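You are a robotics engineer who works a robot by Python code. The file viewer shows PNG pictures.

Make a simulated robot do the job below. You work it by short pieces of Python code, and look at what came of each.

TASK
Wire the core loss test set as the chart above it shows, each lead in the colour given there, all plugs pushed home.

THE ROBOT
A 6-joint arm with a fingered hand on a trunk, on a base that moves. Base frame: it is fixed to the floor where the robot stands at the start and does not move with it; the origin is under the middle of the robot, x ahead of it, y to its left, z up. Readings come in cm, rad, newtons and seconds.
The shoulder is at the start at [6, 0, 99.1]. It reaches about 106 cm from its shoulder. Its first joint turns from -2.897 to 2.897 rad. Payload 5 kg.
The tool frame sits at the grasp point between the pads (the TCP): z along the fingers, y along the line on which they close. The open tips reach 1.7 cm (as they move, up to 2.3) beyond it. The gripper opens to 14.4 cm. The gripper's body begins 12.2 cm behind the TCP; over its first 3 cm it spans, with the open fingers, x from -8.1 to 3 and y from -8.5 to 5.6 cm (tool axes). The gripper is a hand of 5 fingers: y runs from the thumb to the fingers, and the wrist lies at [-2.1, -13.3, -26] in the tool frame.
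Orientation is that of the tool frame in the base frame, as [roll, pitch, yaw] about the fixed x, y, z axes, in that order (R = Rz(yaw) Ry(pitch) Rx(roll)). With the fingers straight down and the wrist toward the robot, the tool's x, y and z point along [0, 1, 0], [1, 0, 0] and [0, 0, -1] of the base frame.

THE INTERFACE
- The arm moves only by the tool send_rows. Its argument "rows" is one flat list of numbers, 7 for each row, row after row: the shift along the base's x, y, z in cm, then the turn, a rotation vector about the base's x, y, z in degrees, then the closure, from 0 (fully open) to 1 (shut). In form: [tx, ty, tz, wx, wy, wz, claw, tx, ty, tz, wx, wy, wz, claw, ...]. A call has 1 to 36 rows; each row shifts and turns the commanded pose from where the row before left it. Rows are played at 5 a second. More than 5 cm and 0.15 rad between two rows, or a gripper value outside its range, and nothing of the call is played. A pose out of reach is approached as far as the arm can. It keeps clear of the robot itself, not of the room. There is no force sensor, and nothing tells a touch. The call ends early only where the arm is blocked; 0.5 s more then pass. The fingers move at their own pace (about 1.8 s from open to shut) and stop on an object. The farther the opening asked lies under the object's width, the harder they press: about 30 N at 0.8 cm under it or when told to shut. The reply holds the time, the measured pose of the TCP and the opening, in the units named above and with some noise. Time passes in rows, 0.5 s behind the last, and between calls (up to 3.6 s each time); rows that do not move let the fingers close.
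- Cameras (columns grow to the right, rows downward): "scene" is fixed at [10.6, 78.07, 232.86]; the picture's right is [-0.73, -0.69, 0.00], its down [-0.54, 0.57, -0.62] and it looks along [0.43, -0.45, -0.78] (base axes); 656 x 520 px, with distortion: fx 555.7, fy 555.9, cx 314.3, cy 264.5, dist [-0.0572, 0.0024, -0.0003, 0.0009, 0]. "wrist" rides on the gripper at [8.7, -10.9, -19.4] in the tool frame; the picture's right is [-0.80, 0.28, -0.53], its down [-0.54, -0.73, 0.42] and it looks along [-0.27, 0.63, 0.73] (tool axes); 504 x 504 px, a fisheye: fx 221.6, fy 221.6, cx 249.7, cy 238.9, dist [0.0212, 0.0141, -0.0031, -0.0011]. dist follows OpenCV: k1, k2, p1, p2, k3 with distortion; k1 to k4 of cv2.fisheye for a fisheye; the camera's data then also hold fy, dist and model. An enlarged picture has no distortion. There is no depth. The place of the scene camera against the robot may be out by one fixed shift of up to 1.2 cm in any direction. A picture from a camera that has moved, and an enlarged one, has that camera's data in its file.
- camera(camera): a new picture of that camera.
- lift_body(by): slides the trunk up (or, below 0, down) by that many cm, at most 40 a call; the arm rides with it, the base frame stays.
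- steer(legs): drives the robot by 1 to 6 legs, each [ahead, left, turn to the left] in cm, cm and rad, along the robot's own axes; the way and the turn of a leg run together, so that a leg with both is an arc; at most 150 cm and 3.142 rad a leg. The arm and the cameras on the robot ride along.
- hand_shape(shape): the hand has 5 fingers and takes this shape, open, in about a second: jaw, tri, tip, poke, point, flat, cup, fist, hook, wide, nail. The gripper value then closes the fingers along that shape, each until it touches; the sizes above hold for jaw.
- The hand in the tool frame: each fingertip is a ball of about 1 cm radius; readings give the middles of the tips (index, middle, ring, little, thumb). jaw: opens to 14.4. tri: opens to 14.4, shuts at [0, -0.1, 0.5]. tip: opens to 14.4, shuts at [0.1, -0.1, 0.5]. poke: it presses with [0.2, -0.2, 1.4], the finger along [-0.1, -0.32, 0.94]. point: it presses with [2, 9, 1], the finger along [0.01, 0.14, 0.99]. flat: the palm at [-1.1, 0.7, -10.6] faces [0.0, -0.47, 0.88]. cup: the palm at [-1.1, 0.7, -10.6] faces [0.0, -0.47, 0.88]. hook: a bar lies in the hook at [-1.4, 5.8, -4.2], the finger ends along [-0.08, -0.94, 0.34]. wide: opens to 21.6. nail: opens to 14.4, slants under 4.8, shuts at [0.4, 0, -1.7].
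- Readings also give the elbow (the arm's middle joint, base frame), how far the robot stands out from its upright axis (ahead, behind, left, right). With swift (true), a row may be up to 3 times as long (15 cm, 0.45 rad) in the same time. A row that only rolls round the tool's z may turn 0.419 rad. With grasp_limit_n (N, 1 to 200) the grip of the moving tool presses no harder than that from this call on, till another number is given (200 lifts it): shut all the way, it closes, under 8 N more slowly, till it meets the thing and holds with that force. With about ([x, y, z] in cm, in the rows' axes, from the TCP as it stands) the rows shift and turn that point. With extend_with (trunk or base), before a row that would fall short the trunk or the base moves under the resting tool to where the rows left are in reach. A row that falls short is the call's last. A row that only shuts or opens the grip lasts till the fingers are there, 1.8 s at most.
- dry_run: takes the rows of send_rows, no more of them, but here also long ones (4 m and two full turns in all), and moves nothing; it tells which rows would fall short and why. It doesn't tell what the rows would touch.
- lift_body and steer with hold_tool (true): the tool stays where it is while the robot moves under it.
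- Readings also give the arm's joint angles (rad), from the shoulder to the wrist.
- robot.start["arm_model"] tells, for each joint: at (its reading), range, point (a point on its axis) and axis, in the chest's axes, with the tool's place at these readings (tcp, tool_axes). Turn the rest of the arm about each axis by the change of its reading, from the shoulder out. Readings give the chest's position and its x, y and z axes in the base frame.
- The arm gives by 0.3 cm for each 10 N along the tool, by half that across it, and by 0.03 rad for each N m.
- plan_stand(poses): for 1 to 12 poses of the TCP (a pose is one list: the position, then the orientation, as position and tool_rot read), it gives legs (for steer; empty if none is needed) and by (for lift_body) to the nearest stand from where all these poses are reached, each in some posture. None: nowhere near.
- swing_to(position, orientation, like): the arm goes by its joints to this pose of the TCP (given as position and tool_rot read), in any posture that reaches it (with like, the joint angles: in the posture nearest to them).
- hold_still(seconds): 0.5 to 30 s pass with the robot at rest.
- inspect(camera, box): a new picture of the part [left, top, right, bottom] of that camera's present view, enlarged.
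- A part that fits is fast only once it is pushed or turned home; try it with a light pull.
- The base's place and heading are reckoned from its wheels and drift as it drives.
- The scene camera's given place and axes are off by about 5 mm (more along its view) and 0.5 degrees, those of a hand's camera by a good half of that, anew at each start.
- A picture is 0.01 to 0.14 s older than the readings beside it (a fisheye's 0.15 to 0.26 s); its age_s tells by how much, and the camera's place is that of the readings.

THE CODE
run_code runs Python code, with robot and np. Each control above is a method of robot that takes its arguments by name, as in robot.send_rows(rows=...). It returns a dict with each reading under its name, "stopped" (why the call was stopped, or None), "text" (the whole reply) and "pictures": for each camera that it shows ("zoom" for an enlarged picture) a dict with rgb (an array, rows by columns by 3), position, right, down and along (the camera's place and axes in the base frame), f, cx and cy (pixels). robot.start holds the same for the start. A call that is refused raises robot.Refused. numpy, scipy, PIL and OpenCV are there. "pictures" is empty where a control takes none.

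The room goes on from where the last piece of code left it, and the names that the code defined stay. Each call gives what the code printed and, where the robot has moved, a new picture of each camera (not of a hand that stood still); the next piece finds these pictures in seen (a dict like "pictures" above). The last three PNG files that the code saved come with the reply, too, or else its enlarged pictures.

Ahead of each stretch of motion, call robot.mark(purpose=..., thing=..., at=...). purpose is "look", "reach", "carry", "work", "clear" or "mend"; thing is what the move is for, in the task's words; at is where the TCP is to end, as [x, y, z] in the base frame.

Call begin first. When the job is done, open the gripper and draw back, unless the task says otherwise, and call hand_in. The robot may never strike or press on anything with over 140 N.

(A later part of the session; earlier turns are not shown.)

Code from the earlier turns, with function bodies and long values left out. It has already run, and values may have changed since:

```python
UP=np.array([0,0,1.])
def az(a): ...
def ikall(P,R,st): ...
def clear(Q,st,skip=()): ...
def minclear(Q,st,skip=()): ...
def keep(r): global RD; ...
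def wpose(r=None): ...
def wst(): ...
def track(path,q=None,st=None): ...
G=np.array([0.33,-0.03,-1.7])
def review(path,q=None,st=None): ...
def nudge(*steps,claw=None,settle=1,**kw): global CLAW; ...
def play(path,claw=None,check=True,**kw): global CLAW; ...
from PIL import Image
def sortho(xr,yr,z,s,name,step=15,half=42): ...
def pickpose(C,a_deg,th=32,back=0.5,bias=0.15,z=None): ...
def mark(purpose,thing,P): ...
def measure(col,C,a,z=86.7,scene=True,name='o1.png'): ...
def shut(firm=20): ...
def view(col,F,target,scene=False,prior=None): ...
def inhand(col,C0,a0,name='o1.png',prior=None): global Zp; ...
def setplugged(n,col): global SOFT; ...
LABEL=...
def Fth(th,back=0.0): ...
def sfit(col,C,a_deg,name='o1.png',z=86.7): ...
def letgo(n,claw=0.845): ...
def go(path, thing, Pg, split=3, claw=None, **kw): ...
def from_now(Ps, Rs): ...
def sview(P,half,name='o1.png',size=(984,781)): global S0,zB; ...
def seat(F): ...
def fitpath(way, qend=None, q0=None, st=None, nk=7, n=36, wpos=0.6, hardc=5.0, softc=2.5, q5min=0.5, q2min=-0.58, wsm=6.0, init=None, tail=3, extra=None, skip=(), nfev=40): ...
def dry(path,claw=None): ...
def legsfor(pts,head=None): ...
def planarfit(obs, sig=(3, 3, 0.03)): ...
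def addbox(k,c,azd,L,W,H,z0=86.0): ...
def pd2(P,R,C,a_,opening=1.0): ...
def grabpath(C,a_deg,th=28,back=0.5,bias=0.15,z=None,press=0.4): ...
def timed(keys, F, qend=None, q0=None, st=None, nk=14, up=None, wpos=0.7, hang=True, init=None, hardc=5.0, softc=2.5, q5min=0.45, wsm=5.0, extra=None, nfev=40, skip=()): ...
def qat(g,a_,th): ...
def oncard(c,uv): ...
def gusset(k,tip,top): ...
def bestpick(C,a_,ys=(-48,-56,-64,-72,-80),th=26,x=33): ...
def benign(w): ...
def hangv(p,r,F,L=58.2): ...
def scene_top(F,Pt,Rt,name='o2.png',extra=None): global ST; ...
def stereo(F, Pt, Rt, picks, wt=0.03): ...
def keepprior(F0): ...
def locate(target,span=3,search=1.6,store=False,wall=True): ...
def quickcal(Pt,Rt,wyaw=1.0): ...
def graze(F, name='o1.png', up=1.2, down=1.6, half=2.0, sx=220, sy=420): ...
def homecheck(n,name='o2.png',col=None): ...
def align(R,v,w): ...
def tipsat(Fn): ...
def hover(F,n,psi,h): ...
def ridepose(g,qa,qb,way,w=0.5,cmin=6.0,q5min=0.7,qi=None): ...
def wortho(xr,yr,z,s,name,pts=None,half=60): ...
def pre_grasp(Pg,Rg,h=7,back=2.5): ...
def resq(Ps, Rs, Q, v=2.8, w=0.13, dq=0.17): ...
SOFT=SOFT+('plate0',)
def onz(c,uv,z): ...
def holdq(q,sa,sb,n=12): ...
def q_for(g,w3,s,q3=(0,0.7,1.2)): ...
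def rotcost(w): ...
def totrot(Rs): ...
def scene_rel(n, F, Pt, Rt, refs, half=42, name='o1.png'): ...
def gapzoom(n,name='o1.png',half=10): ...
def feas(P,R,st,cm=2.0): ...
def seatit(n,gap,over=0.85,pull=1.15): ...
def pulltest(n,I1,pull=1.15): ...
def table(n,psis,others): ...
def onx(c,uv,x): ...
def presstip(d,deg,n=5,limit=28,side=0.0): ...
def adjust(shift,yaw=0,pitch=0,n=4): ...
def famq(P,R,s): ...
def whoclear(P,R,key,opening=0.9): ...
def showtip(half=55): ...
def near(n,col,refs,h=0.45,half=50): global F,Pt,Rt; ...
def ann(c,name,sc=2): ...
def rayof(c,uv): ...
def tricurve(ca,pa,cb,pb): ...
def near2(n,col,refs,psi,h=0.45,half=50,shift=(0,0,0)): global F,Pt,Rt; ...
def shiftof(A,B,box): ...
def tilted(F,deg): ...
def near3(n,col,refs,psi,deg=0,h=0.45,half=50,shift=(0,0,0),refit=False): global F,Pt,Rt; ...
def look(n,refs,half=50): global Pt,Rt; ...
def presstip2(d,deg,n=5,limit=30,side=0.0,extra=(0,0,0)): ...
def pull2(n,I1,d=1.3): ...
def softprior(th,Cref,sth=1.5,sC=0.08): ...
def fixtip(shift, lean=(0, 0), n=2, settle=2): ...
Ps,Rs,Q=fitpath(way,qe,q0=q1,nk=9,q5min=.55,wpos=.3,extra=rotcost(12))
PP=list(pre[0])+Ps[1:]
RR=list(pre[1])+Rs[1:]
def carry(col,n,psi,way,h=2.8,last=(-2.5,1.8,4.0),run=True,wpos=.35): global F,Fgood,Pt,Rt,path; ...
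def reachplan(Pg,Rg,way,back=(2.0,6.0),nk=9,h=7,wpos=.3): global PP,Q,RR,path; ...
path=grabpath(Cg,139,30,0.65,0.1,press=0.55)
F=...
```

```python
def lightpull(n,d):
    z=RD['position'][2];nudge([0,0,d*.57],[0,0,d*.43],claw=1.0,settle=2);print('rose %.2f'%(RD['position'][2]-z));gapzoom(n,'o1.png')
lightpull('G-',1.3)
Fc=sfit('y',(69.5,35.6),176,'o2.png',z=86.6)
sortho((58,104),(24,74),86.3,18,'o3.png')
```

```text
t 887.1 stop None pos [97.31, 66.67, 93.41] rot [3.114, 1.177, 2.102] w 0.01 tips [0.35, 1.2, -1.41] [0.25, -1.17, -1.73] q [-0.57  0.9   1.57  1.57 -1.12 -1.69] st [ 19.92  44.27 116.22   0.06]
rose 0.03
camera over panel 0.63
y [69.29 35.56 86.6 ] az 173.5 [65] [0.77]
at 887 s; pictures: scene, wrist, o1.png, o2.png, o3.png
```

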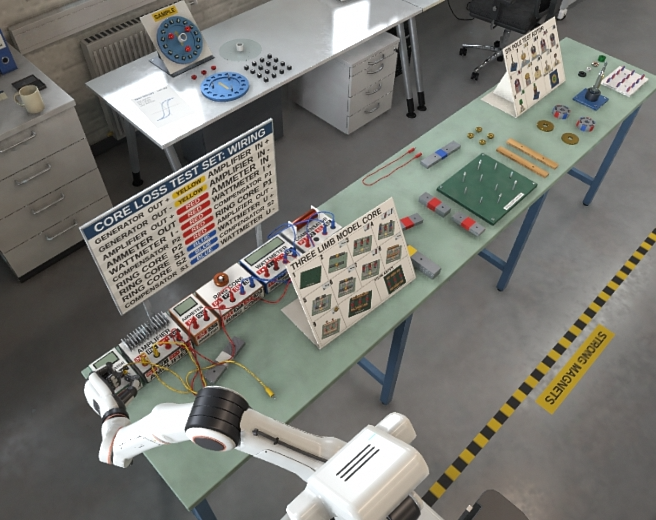

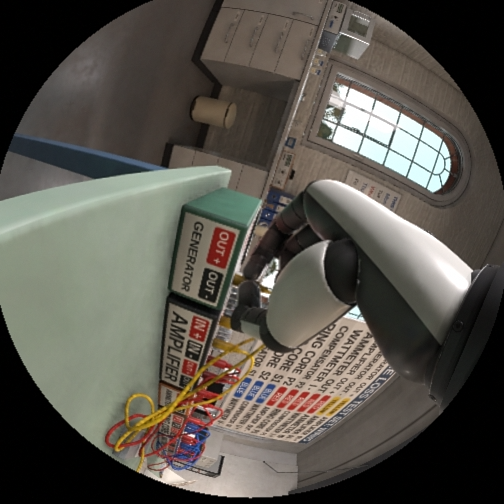

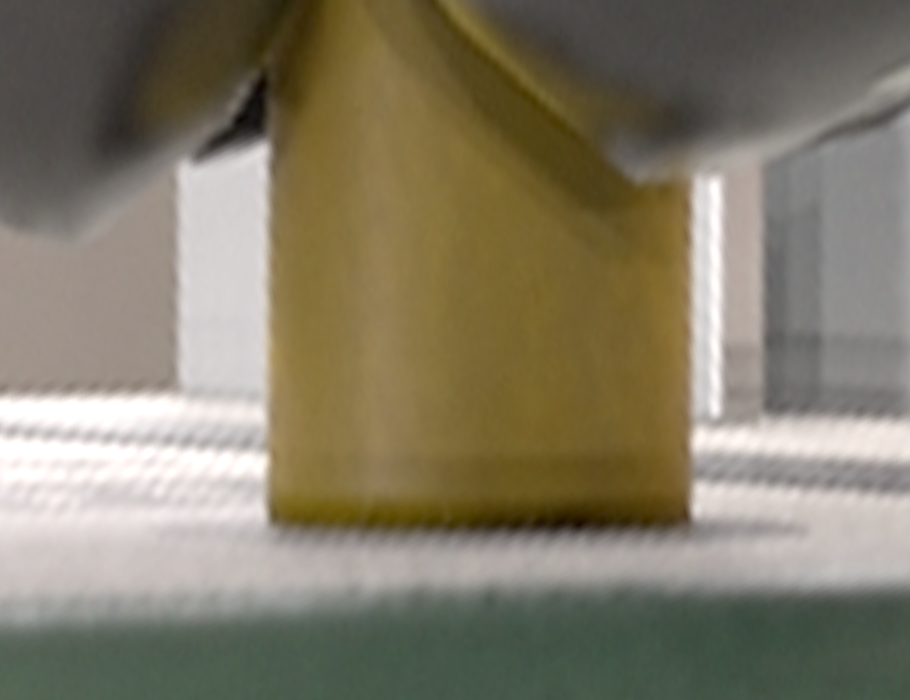

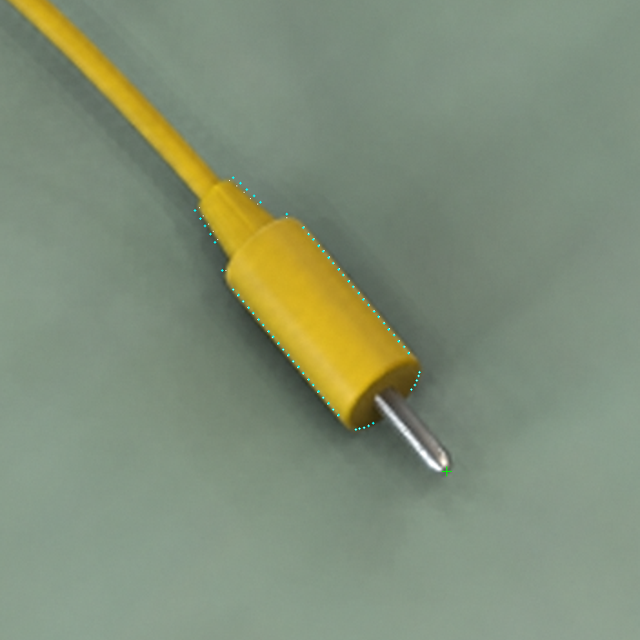

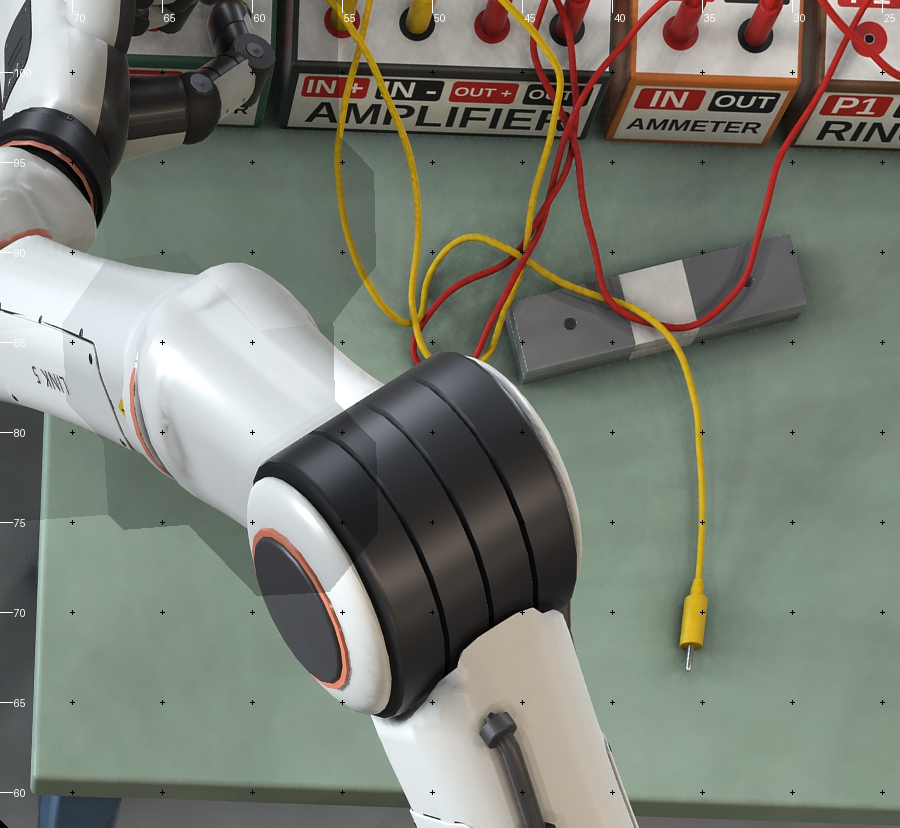

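```python
setplugged('G-','y');st=wst();Cg=np.array([69.29,35.56,86.5]);ag=173.5
for a in (173,180,186,192,198):
    for th in (26,31):
        Pg,Rg=pickpose(Cg,a,th,0.6,0.1);Pp=pre_grasp(Pg,Rg,7,1.5)
        q=[q for q in ikall(Pg,Rg,st) if q[4]<0 and q[2]>.4];qp=[q for q in ikall(Pp,Rg,st) if q[4]<0 and q[2]>.4]
        print(a,th,q[0].round(2),minclear(q[0][None],st,SOFT),minclear(qp[0][None],st,SOFT))
```

```text
173 26 [ 0.4   0.84  1.6  -2.15 -1.61  1.64] ('card', -0.5) ('card', -0.2)
173 31 [ 0.39  0.9   1.52 -2.13 -1.72  1.75] ('card', -0.4) ('card', -0.6)
180 26 [ 0.36  0.86  1.56 -2.18 -1.67  1.62] ('card', 1.2) ('card', 1.4)
180 31 [ 0.35  0.92  1.48 -2.16 -1.77  1.74] ('card', 1.9) ('card', 1.6)
186 26 [ 0.33  0.88  1.52 -2.21 -1.72  1.6 ] ('card', 2.9) ('card', 3.2)
186 31 [ 0.32  0.93  1.45 -2.18 -1.82  1.72] ('card', 3.9) ('card', 3.7)
192 26 [ 0.3   0.89  1.5  -2.24 -1.76  1.58] ('card', 4.7) ('card', 5.1)
192 31 [ 0.29  0.95  1.42 -2.22 -1.86  1.7 ] ('card', 5.9) ('card', 5.9)
198 26 [ 0.27  0.9   1.48 -2.27 -1.79  1.55] ('card', 6.7) ('card', 7.2)
198 31 [ 0.25  0.96  1.41 -2.25 -1.89  1.67] ('card', 8.0) ('card', 8.2)
at 887 s; pictures: none, as the robot has not moved
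```

```python
Pg,Rg=pickpose(Cg,189,31,0.6,0.1)
ok=reachplan(Pg,Rg,[[-4.5,-0.5,3],[83,57,105],[74,44,101]],back=(2.0,6.0),nk=10)
Qt,_=track(path,None,wst());ok=ok and clear(Qt,wst())['card'].min()>3
if ok:
    nudge([0,0,-.25],claw=1.0,settle=0);letgo('G-')
    path=resq(*from_now(PP,RR),Q,v=3.0,dq=.19)
    go(path,'free plug of the yellow lead from '+LABEL['AI+'],Pg,claw=0.845)
    Fm=measure('y',Cg,az(ag),86.5,scene=False,name='o1.png')
    Image.fromarray(np.hstack([np.array(homecheck(n,None)) for n in ('G-','AI+')])).resize((1400,700)).save('o2.png');sview(np.array([90,50,90]),70,'o3.png')
```

```text
cost 39.5 pos err 0.5
33
ok True 33 / 33 qend [ 0.29  0.85  1.4  -2.11 -2.01  1.84] min|q5| 0.56 maxstep [0.06 0.1  0.12 0.17 0.13 0.17] lim 0.21 {'card': 4.7, 'boxes': 1.2, 'bench': 5.9, 'bar': 6.7, 'sink': 7.7, 'pAI-': 7.9, 'pAI+': 4.5, 'pG-': -0.1}
[[ 99.   62.8  94.3]
 [ 97.7  64.3 100.1]
 [ 94.3  63.7 102.2]
 [ 90.9  62.5 103.7]
 [ 87.6  60.5 104.5]
 [ 84.4  58.1 104.7]
 [ 81.3  55.1 104.5]
 [ 77.9  50.9 103.5]
 [ 74.7  45.4 101.7]
 [ 72.8  40.8  98.8]
 [ 71.7  36.7  95.4]]
t 887.5 stop None pos [97.32, 66.68, 93.42] rot [3.114, 1.179, 2.1] w 0.01 tips [0.35, 1.2, -1.41] [0.25, -1.17, -1.73] q [-0.57  0.9   1.56  1.57 -1.12 -1.69] st [ 19.88  44.25 116.25   0.06]
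t 889.2 stop None pos [97.24, 66.6, 93.6] rot [3.114, 1.179, 2.102] w 2.2 tips [0.31, 2.21, -1.46] [0.35, -2.29, -1.8] q [-0.57  0.9   1.56  1.57 -1.12 -1.69] st [ 19.79  44.17 116.25   0.06]
t 897.2 stop None pos [69.78, 39.55, 92.8] rot [-3.137, -0.543, -2.921] w 2.2 tips [0.31, 2.21, -1.46] [0.35, -2.29, -1.8] q [ 0.29  0.84  1.41 -2.11 -2.    1.84] st [ 19.9   44.07 116.28   0.06]
  err [-0.06  0.06 -0.13] [-4.  1.  1.] rows 34
y C [69.36 35.5  86.5 ] a [-0.99  0.12  0.  ] az 173.0 [33] [0.53]
at 897 s; pictures: scene, wrist, o1.png, o2.png, o3.png
```

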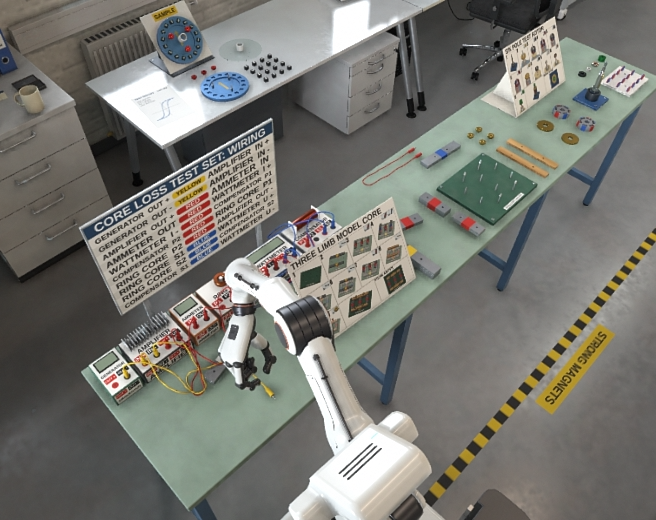

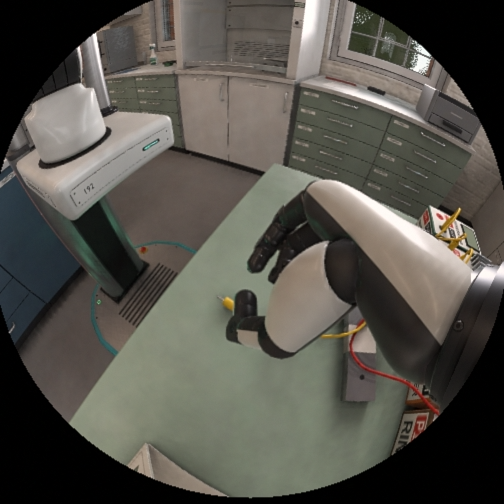

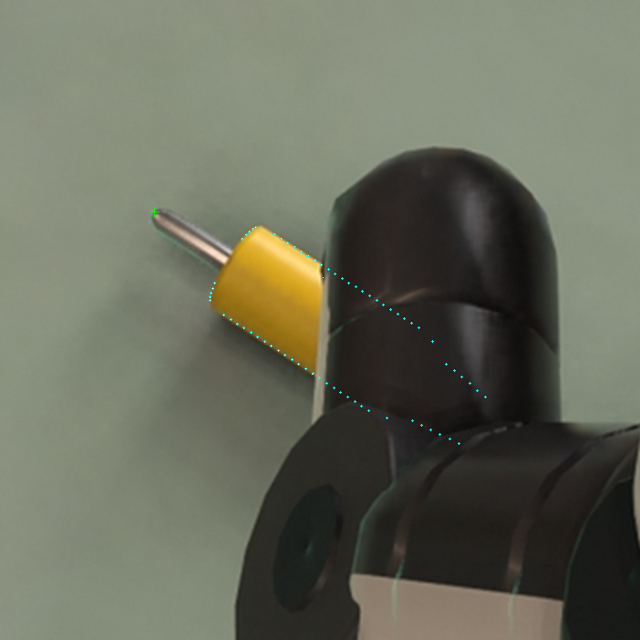

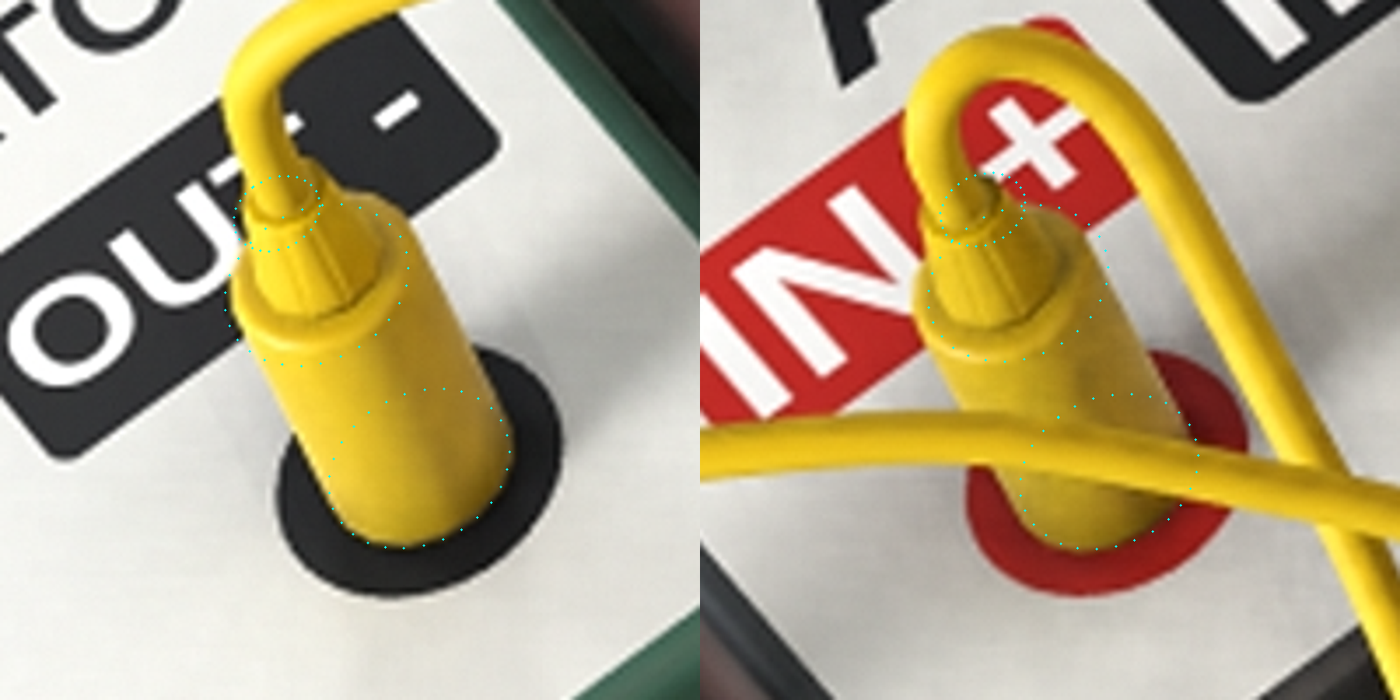

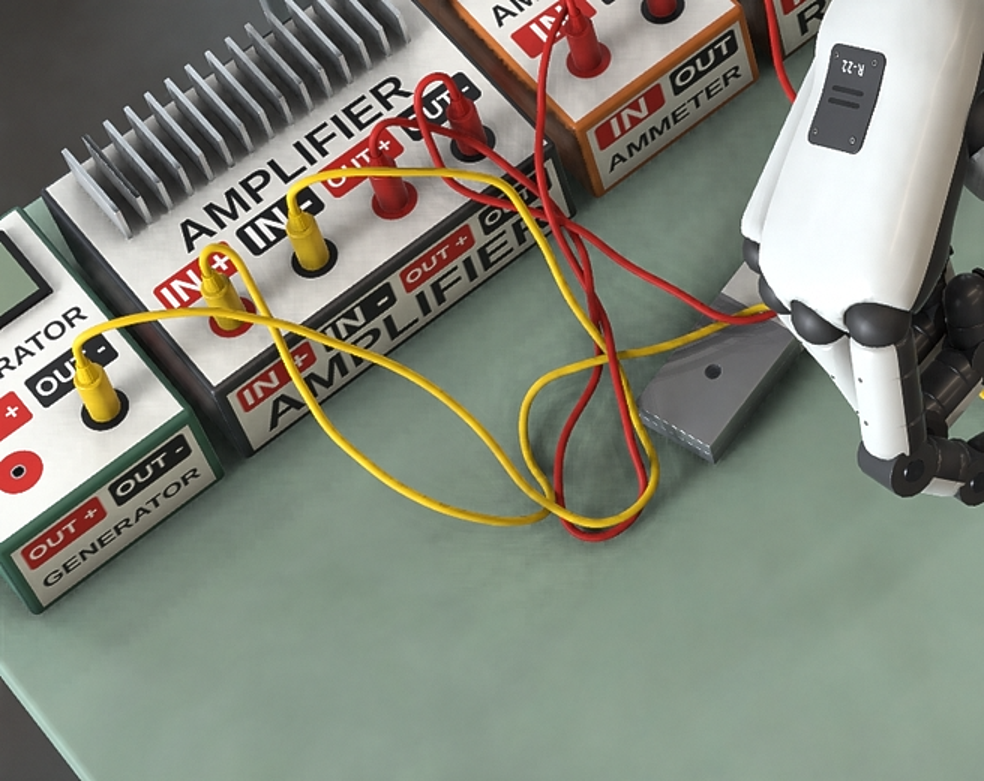

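```python
Cg=np.array([69.34,35.52,86.5])
path=grabpath(Cg,189,31,0.6,0.1,press=0.55);ok=review(path)
if ok:
    play(path,0.845);shut(18)
    mark('carry','yellow plug for '+LABEL['G+'],hover(Fth(25,.1),'G+',118,2.6)[0])
    nudge(*[[0,0,.8]]*4,claw=1.0)
    F=inhand('y',Fth(28,.15)['C'],Fth(28,.15)['a']);seat(F)
    st=wst();Fgood=dict(F);Ph,Rh=hover(tilted(F,-3),'G+',116,2.8);qe=[q for q in ikall(Ph,Rh,st) if q[4]<0 and q[2]>.4][0];gh=Ph+Rh@G
    LK=np.array([88,41,88.])
    def ex(t,X,r,Q):
        d=X-LK;d[:,2]=-0.25*np.linalg.norm(d[:,:2],axis=1);d/=np.linalg.norm(d,axis=1)[:,None];w=5*np.clip((t-.12)/.1,0,1)*np.clip((.55-t)/.12,0,1)
        return np.r_[12*np.diff(r,axis=0).ravel(),(w[:,None]*(r@F['a']-d)).ravel()]
    Ps,Rs,Q=fitpath([[68.5,44,93],[70,58,93.5],[77,69.5,95],[88,71,100],gh+[-2.8,1.6,3.2]],qe,nk=11,q5min=.55,wpos=.35,extra=ex)
    path=resq(*from_now(Ps,Rs),Q,v=2.6,dq=.18);print(len(path));ok=review(path) and dry(path,1.0)
    for i,(p,r) in enumerate(path):
        if i%3==0: print(i,np.round(p+r@G,1),np.round(r@F['a'],2),round(float(np.linalg.norm(p+r@G-LK)),1))
```

```text
ok True 7 / 7 qend [ 0.3   0.95  1.43 -2.2  -1.83  1.7 ] min|q5| 1.83 maxstep [0.   0.02 0.01 0.02 0.04 0.03] lim 0.66 {'card': 4.7, 'bench': -0.3, 'bar': 2.3, 'top': 1.8, 'pRS1': 7.8, 'pRP2': 7.3}
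t 898.9 stop None pos [68.47, 39.06, 85.61] rot [3.138, -0.542, -2.917] w 2.28 tips [0.31, 2.21, -1.46] [0.35, -2.29, -1.8] q [ 0.3   0.95  1.43 -2.2  -1.84  1.71] st [ 19.89  44.07 116.29   0.06]
  err [ 0.03 -0.07  0.23] [3. 1. 1.] rows 7
t 899.6 stop None pos [68.49, 39.07, 85.59] rot [3.138, -0.539, -2.915] w 1.04 tips [0.45, 1.49, -1.58] [0.3, -1.76, -1.77] q [ 0.3   0.94  1.43 -2.2  -1.84  1.71] st [ 19.9   44.07 116.28   0.06]
t 900.5 stop None pos [68.49, 39.08, 85.6] rot [3.136, -0.539, -2.914] w 0.62 tips [0.51, 1.07, -1.78] [0.36, -1.47, -1.79] q [ 0.3   0.94  1.43 -2.2  -1.84  1.71] st [ 19.9   44.07 116.28   0.06]
t 902.0 stop None pos [68.44, 39.16, 88.57] rot [3.136, -0.539, -2.914] w 0.47 tips [0.54, 1.07, -1.54] [0.22, -1.55, -1.76] q [ 0.3   0.89  1.45 -2.17 -1.89  1.74] st [ 19.9   44.07 116.28   0.06]
C [ 0.66 -0.13 -0.74] a [ 0.87 -0.02  0.49] theta 29.7 tip [ 3.05 -0.18  0.62] rms 0.14 {'side': 31, 'rel': 10, 'pin': 16, 'tip': 0, 'front': 18, 'frontp': 11, 'rear': 1, 'rearin': 4} [ 3.72 -4.6   1.77 -0.13]
tips along/perp (index, thumb) [-0.52, 0.63, -0.86, 0.67]
cost 44.4 pos err 0.4
32
ok True 32 / 32 qend [-0.62  0.87  1.45  1.77 -1.1  -1.86] min|q5| 0.59 maxstep [0.08 0.09 0.12 0.17 0.1  0.17] lim 0.16 {'card': 3.9, 'boxes': 5.1, 'bench': 3.1, 'bar': 5.0, 'endframe': 7.5, 'top': 5.1, 'pAI+': 7.9, 'pG-': 2.7}
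0 [69.8 36.  90.3] [-0.99 -0.15  0.01] 19.0
3 [68.7 42.  92.3] [-0.99  0.1  -0.12] 19.8
6 [68.5 49.  93.2] [-0.91  0.36 -0.22] 21.7
9 [69.5 56.  93.3] [-0.77  0.56 -0.29] 24.4
12 [71.8 62.7 93.3] [-0.62  0.68 -0.39] 27.6
15 [75.1 67.6 94. ] [-0.48  0.69 -0.54] 30.2
18 [79.3 70.5 95.8] [-0.34  0.64 -0.68] 31.7
21 [84.2 71.3 98.1] [-0.2   0.57 -0.8 ] 32.2
24 [ 90.   70.5 100.5] [-0.06  0.44 -0.9 ] 32.1
27 [ 96.3  68.5 101.1] [ 0.05  0.2  -0.98] 31.6
30 [99.2 66.9 98.4] [ 0.03 -0.03 -1.  ] 30.1
at 902 s; pictures: scene, wrist, o1.png
```

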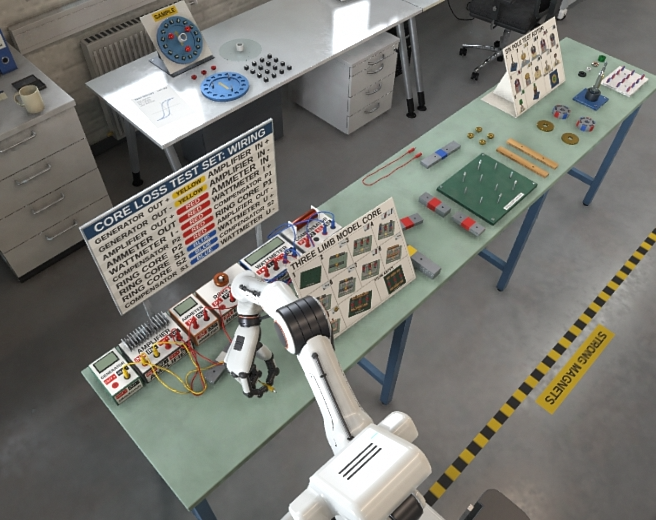

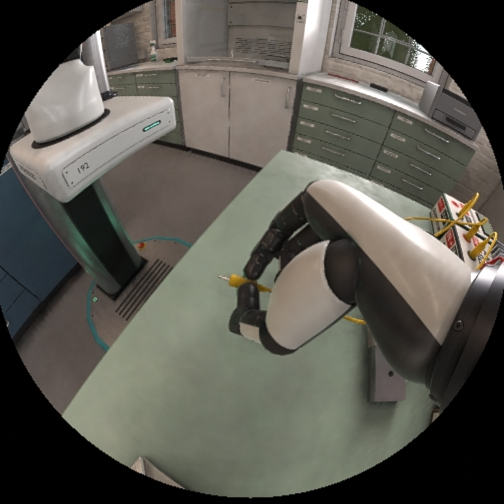

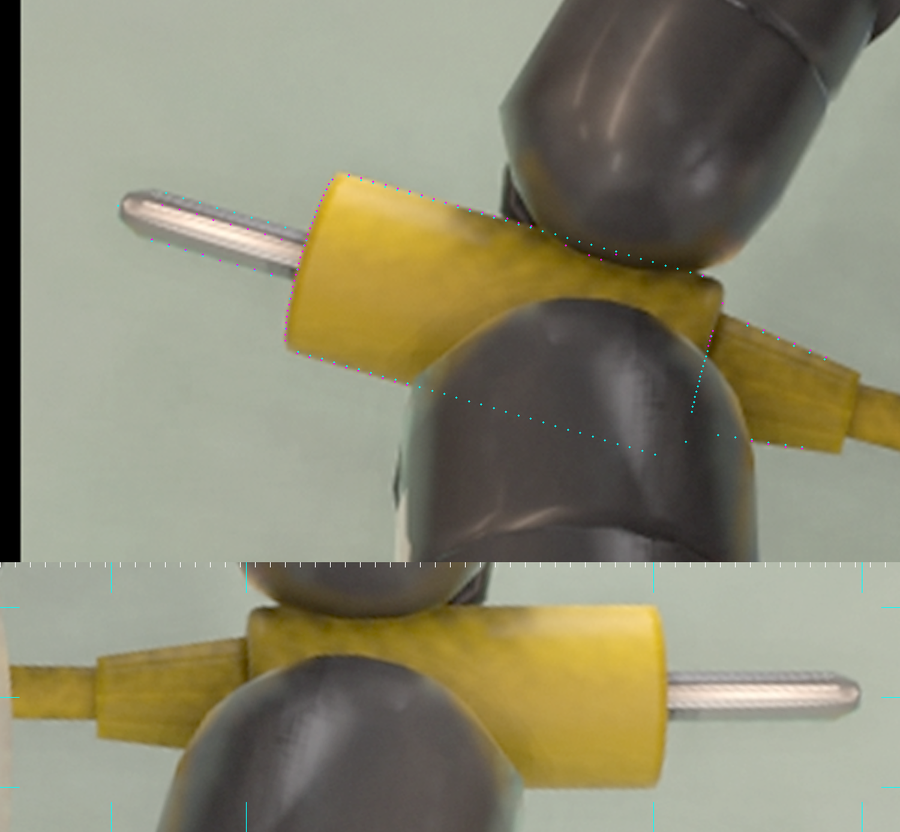

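```python
k=17
if ok:
    play(path[:k],1.0);rest=path[k:]
    F=inhand('y',F['C'],F['a'],'o1.png') or F;seat(F)
    sortho((66,104),(20,74),87,18,'o2.png');sview(np.array([91,42,90]),70,'o3.png')
```

```text
t 906.3 stop None pos [74.07, 73.06, 93.21] rot [2.802, 0.139, 2.393] w 0.23 tips [0.46, 0.97, -1.47] [0.42, -1.49, -1.83] q [-0.33  0.31  2.38 -0.37 -0.68  0.28] st [ 19.9   44.13 116.2    0.06]
  err [-0.03  0.15  0.14] [2. 3. 1.] rows 17
C [ 0.77 -0.12 -0.75] a [0.94 0.03 0.34] theta 19.8 tip [ 3.35 -0.05  0.18] rms 0.13 {'side': 25, 'rel': 9, 'pin': 16, 'tip': 1, 'front': 18, 'frontp': 11, 'rear': 1, 'rearin': 3} [ 1.58  0.99  2.53 -0.23]
tips along/perp (index, thumb) [-0.51, 0.58, -0.74, 0.9]
at 906 s; pictures: scene, wrist, o1.png, o2.png, o3.png
```

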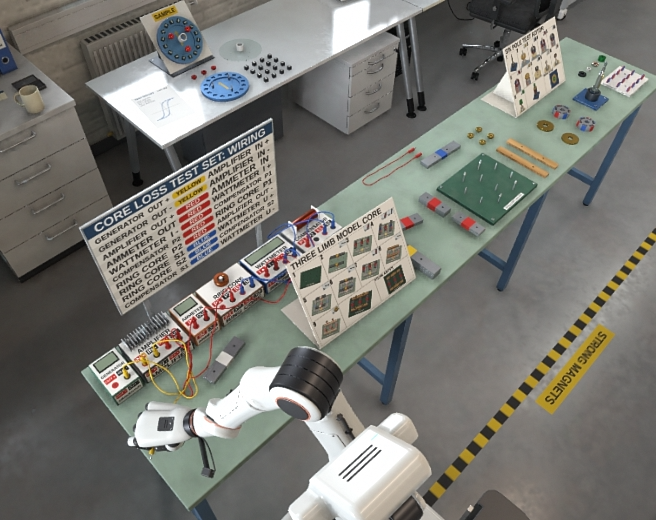

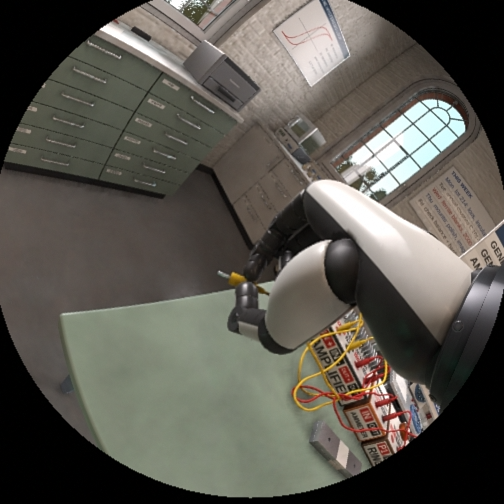

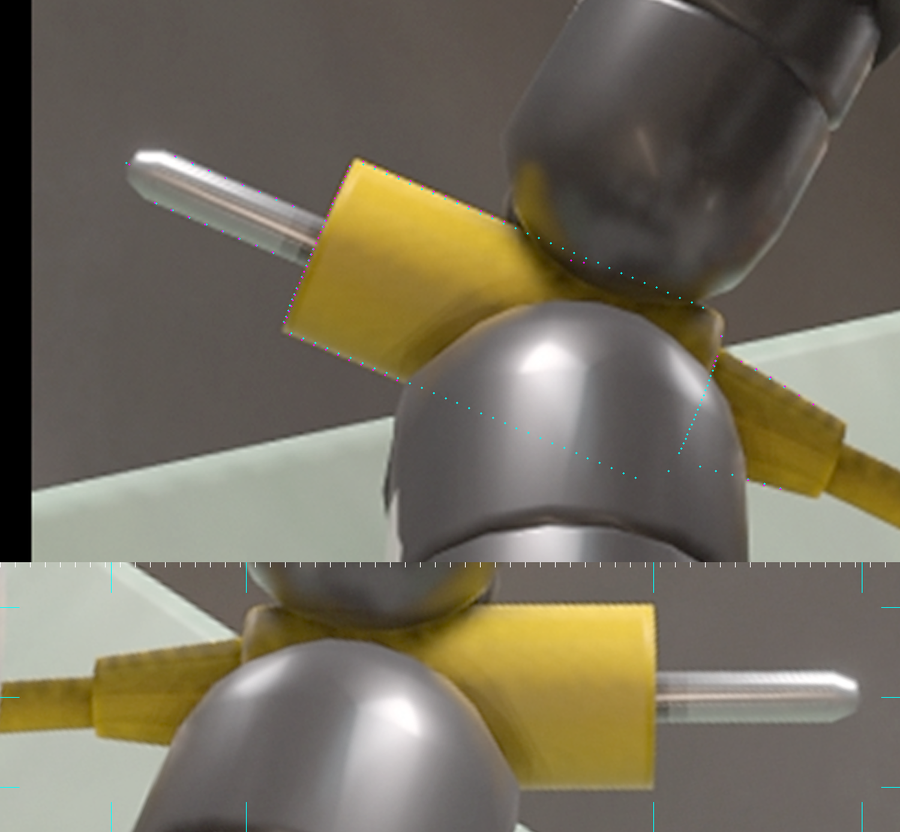

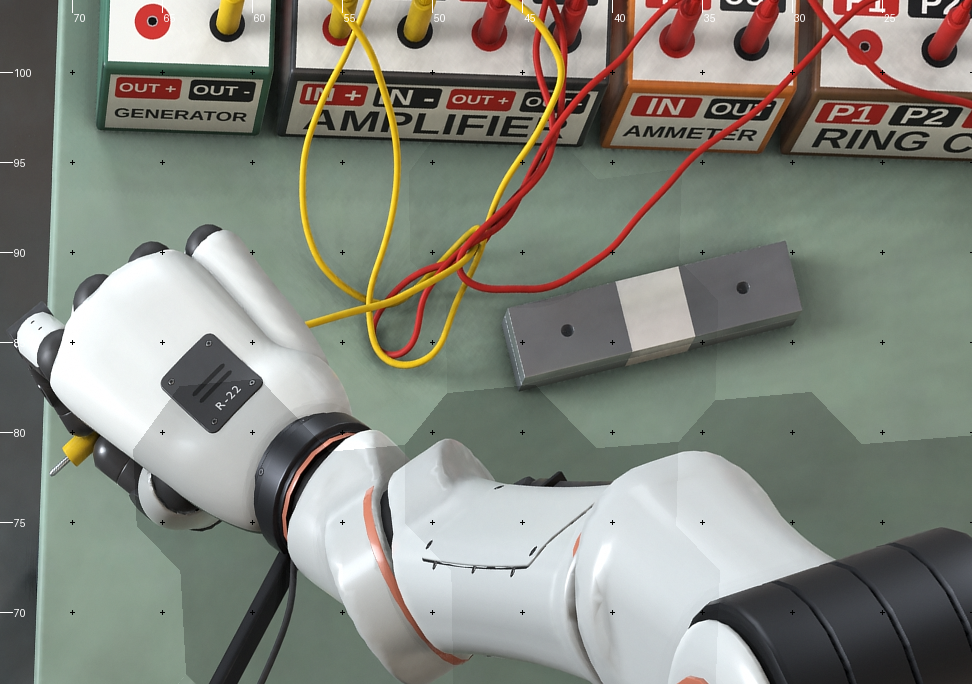

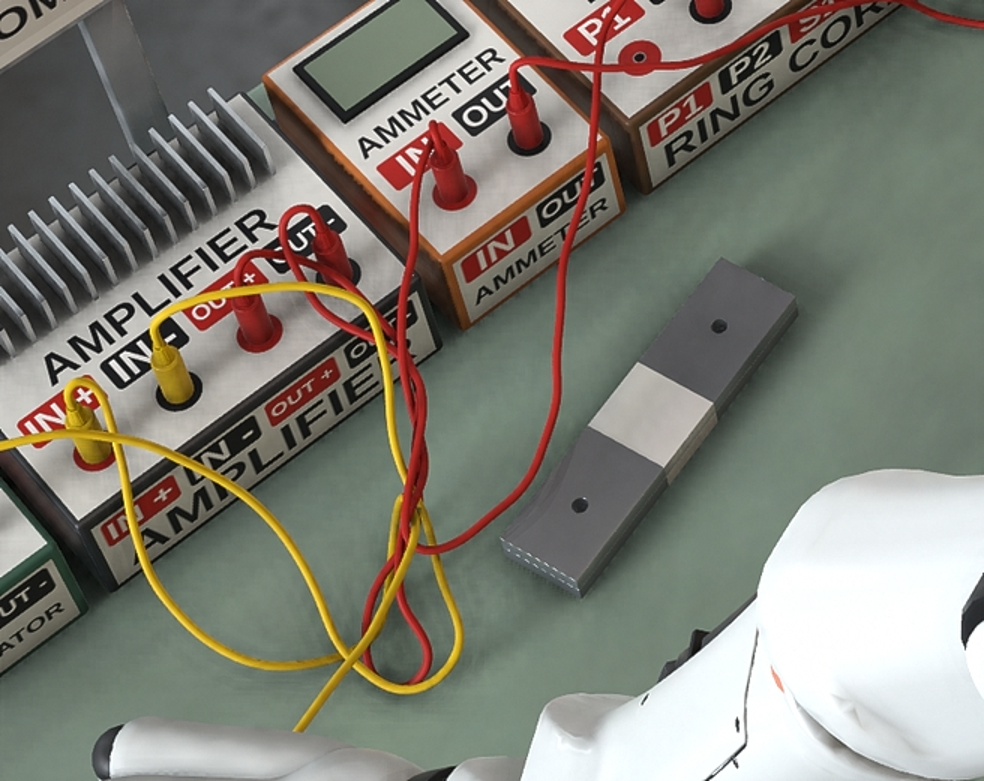

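```python
ok=carry('y','G+',116,[[86,68.5,99]],last=(-3.0,1.0,2.8))
if ok:
    play(path+[path[-1]],1.0)
    F,Pt,Rt=view('y',F,'G+',True)
    sview(np.array([92,52,90]),70,'o3.png')
```

```text
cost 11.0 pos err 0.1
16
ok True 16 / 16 qend [-0.65  0.94  1.4   1.77 -1.24 -1.89] min|q5| 0.58 maxstep [0.04 0.11 0.13 0.18 0.12 0.18] lim 0.19 {'boxes': 5.0, 'bench': 6.5, 'pG-': 2.7}
[76.7 68.9 94.8] [-0.5   0.74 -0.45] [ 0.35  0.12 -0.93]
[80.6 68.8 96.5] [-0.37  0.69 -0.62] [ 0.46 -0.05 -0.89]
[85.2 68.6 98.5] [-0.24  0.6  -0.76] [ 0.54 -0.24 -0.8 ]
[ 91.2  68.4 100.7] [-0.1   0.43 -0.9 ] [ 0.58 -0.47 -0.67]
[ 97.5  67.5 100.2] [ 0.01  0.13 -0.99] [ 0.49 -0.76 -0.43]
[99.3 66.8 98.2] [ 0.02 -0.04 -1.  ] [ 0.41 -0.86 -0.3 ]
t 910.0 stop None pos [97.16, 70.82, 97.97] rot [-3.034, 1.267, 2.186] w 0.18 tips [0.46, 0.97, -1.47] [0.42, -1.49, -1.83] q [-0.65  0.94  1.4   1.78 -1.24 -1.89] st [ 19.75  44.34 116.21   0.06]
  err [-0.01 -0.08 -0.1 ] [-1.  3. -6.] rows 17
C [ 0.76 -0.14 -0.79] a [0.94 0.01 0.34] theta 20.2 tip [ 3.33 -0.1   0.15] rms 0.11 {'side': 25, 'rel': 9, 'pin': 14, 'tip': 1, 'front': 18, 'frontp': 11, 'rear': 0, 'rearin': 1} [ 1.    1.05  0.82 -0.15]
too few sockets ['G+']
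wall fails operands could not be broadcast together with shapes (0,) (3,) 
by readings
tip-socket [-0.07 -0.08  2.74] tilt 2.9
  along view -0.01 across -0.11 axis [ 0.01 -0.05 -1.  ]
at 910 s; pictures: scene, wrist, o1.png, o2.png, o3.png
```

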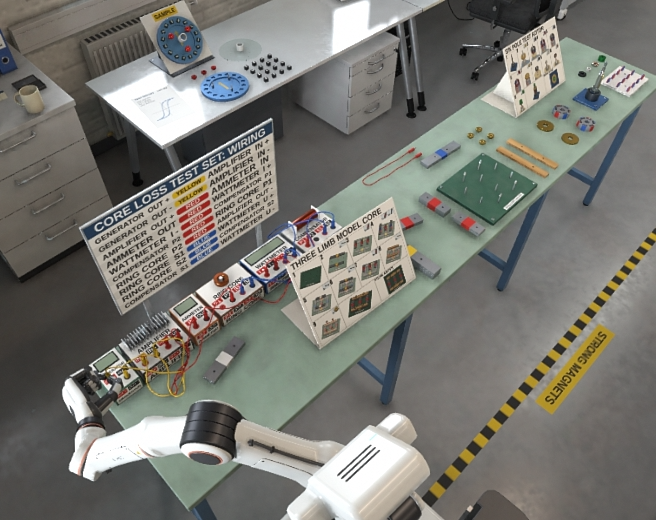

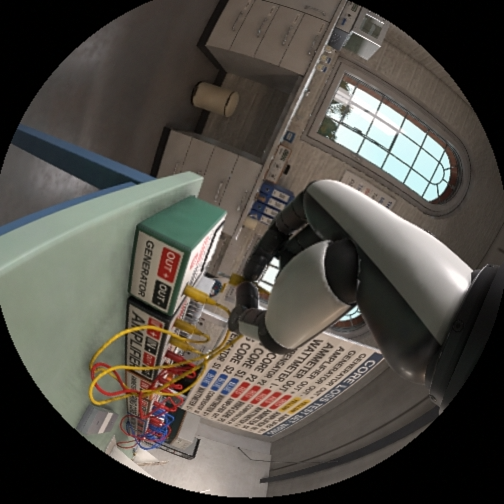

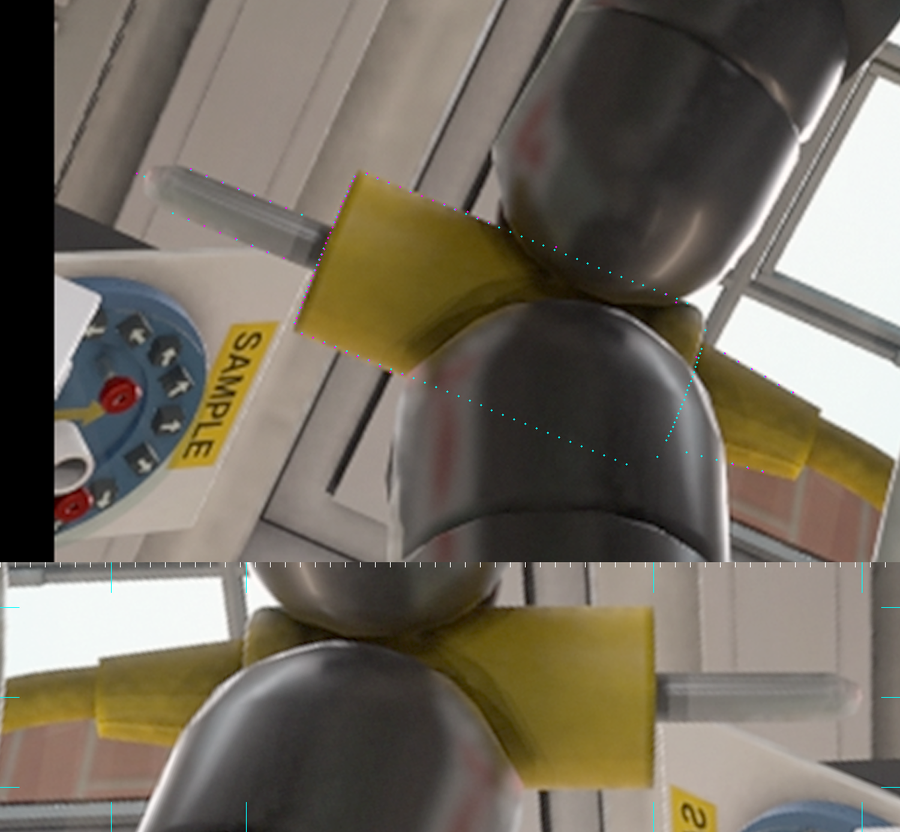

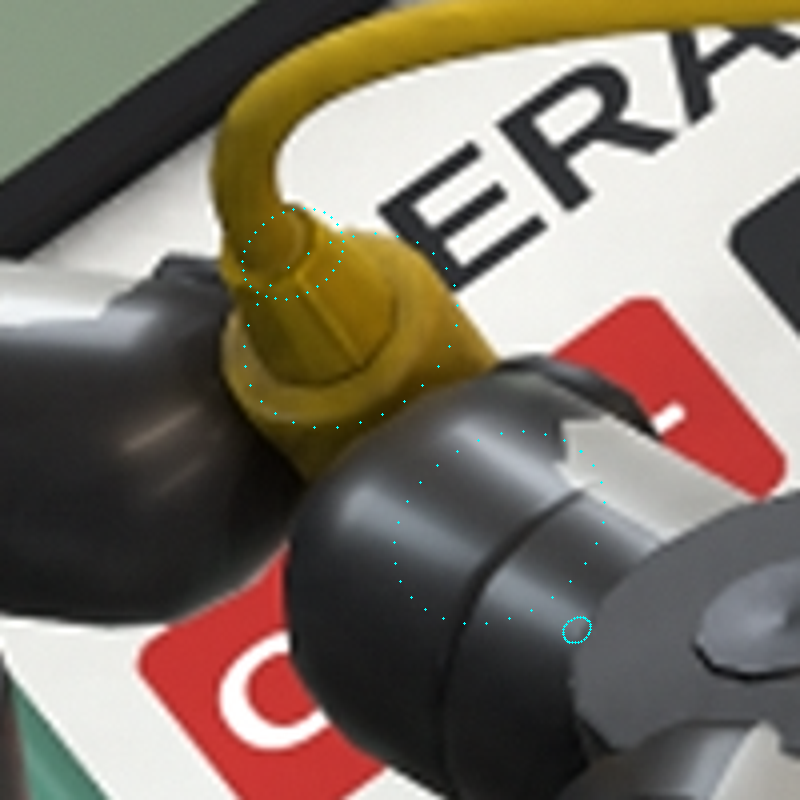

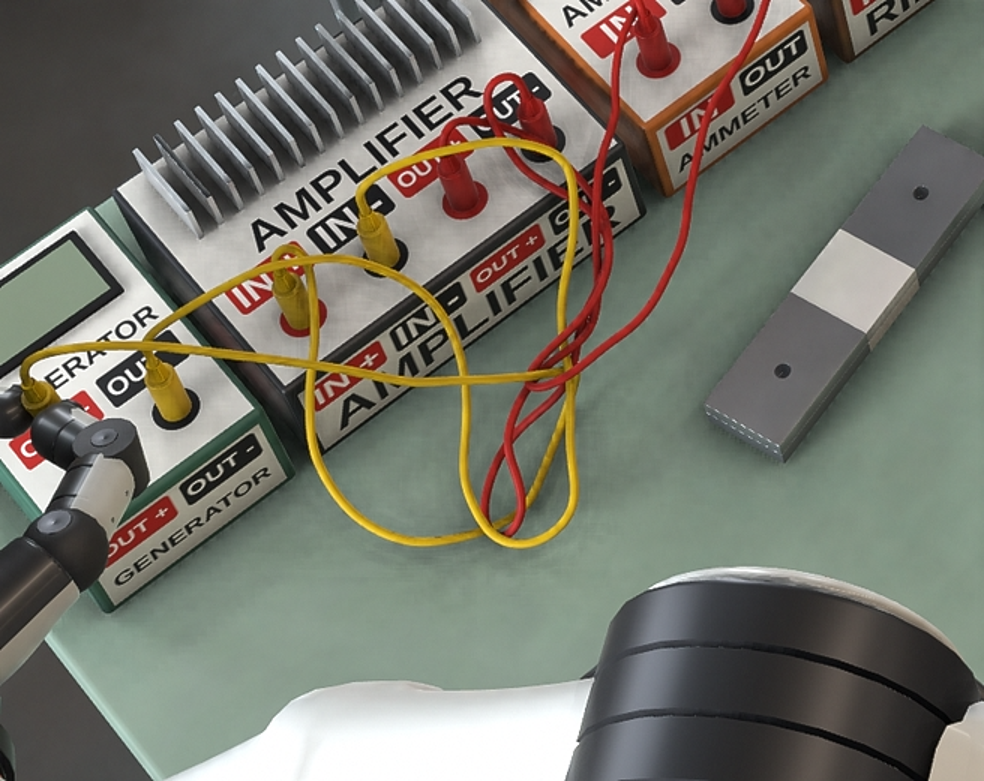

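```python
Fn=near3('G+','y',['G-'],116,1.5,0.45,refit=True,shift=(-0.06,-0.08,0))
gapzoom('G-','o3.png')
```

```text
t 911.6 stop None pos [97.38, 70.54, 95.69] rot [-3.115, 1.197, 2.116] w 0.21 tips [0.48, 0.96, -1.61] [0.41, -1.35, -1.78] q [-0.63  0.94  1.42  1.74 -1.18 -1.84] st [ 19.75  44.34 116.21   0.06]
  err [ 0.13 -0.06  0.07] [-1. -6.  2.] rows 6
C [ 0.75 -0.1  -0.73] a [ 0.94 -0.    0.34] theta 19.7 tip [ 3.34 -0.11  0.2 ] rms 0.15 {'side': 27, 'rel': 9, 'pin': 9, 'tip': 1, 'front': 18, 'frontp': 11, 'rear': 0, 'rearin': 1} [ 1.54  2.8   1.84 -0.1 ]
tip-socket [ 0.1  -0.19  0.5 ] tilt 1.8
G- [-0.14 -0.25] 45 0.09
px/cm 150 right [-0.72 -0.69  0.  ]
picture right = world [-0.59 -0.8  -0.  ]
camera over panel 2.70
at 912 s; pictures: scene, wrist, o1.png, o2.png, o3.png
```

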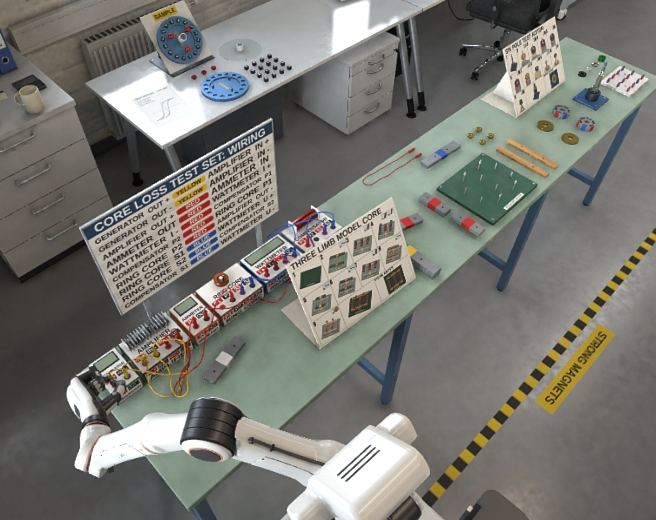

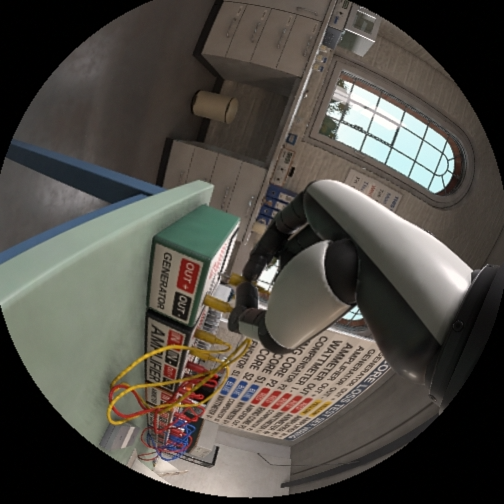

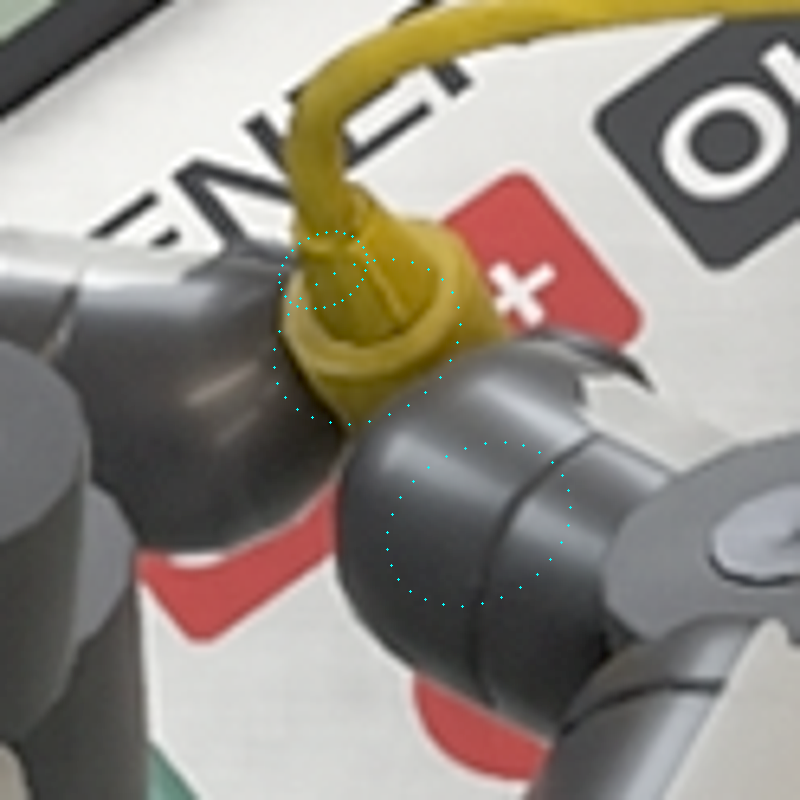

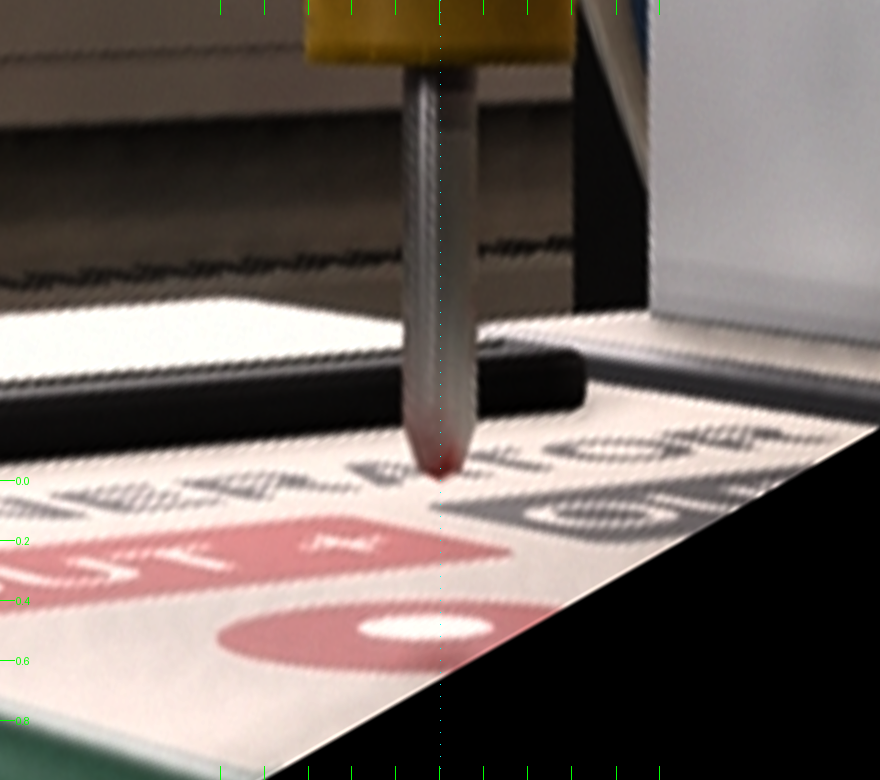

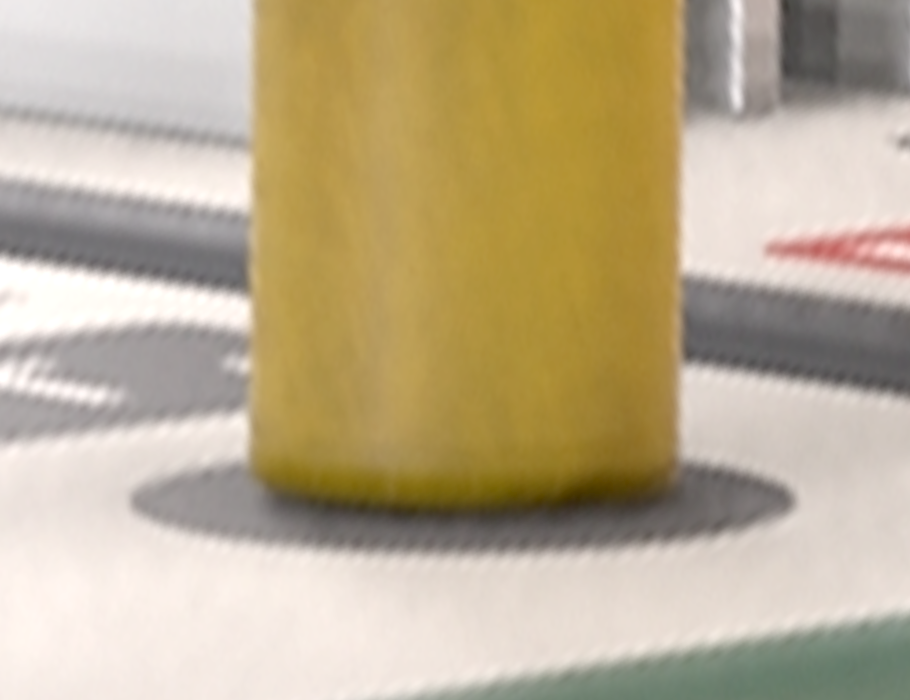

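```python
mark('work','yellow plug into '+LABEL['G+'],wpose()[0]-UP*1.9)
nudge([-0.11,0.17,-.15],[0,0,-.25],[0,0,-.29],[0,0,-.29],[0,0,-.29],claw=1.0,settle=2)
graze(F,'o1.png',up=2.2,down=0.3,sy=300);homecheck('G+','o2.png')
```

```text
t 913.5 stop None pos [97.27, 70.72, 94.4] rot [-3.12, 1.195, 2.111] w 0.21 tips [0.47, 1.09, -1.51] [0.27, -1.4, -1.9] q [-0.63  0.97  1.41  1.74 -1.18 -1.82] st [ 19.73  44.33 116.21   0.06]
picture right = world [-0.59 -0.8  -0.01]
at 914 s; pictures: scene, wrist, o1.png, o2.png
```

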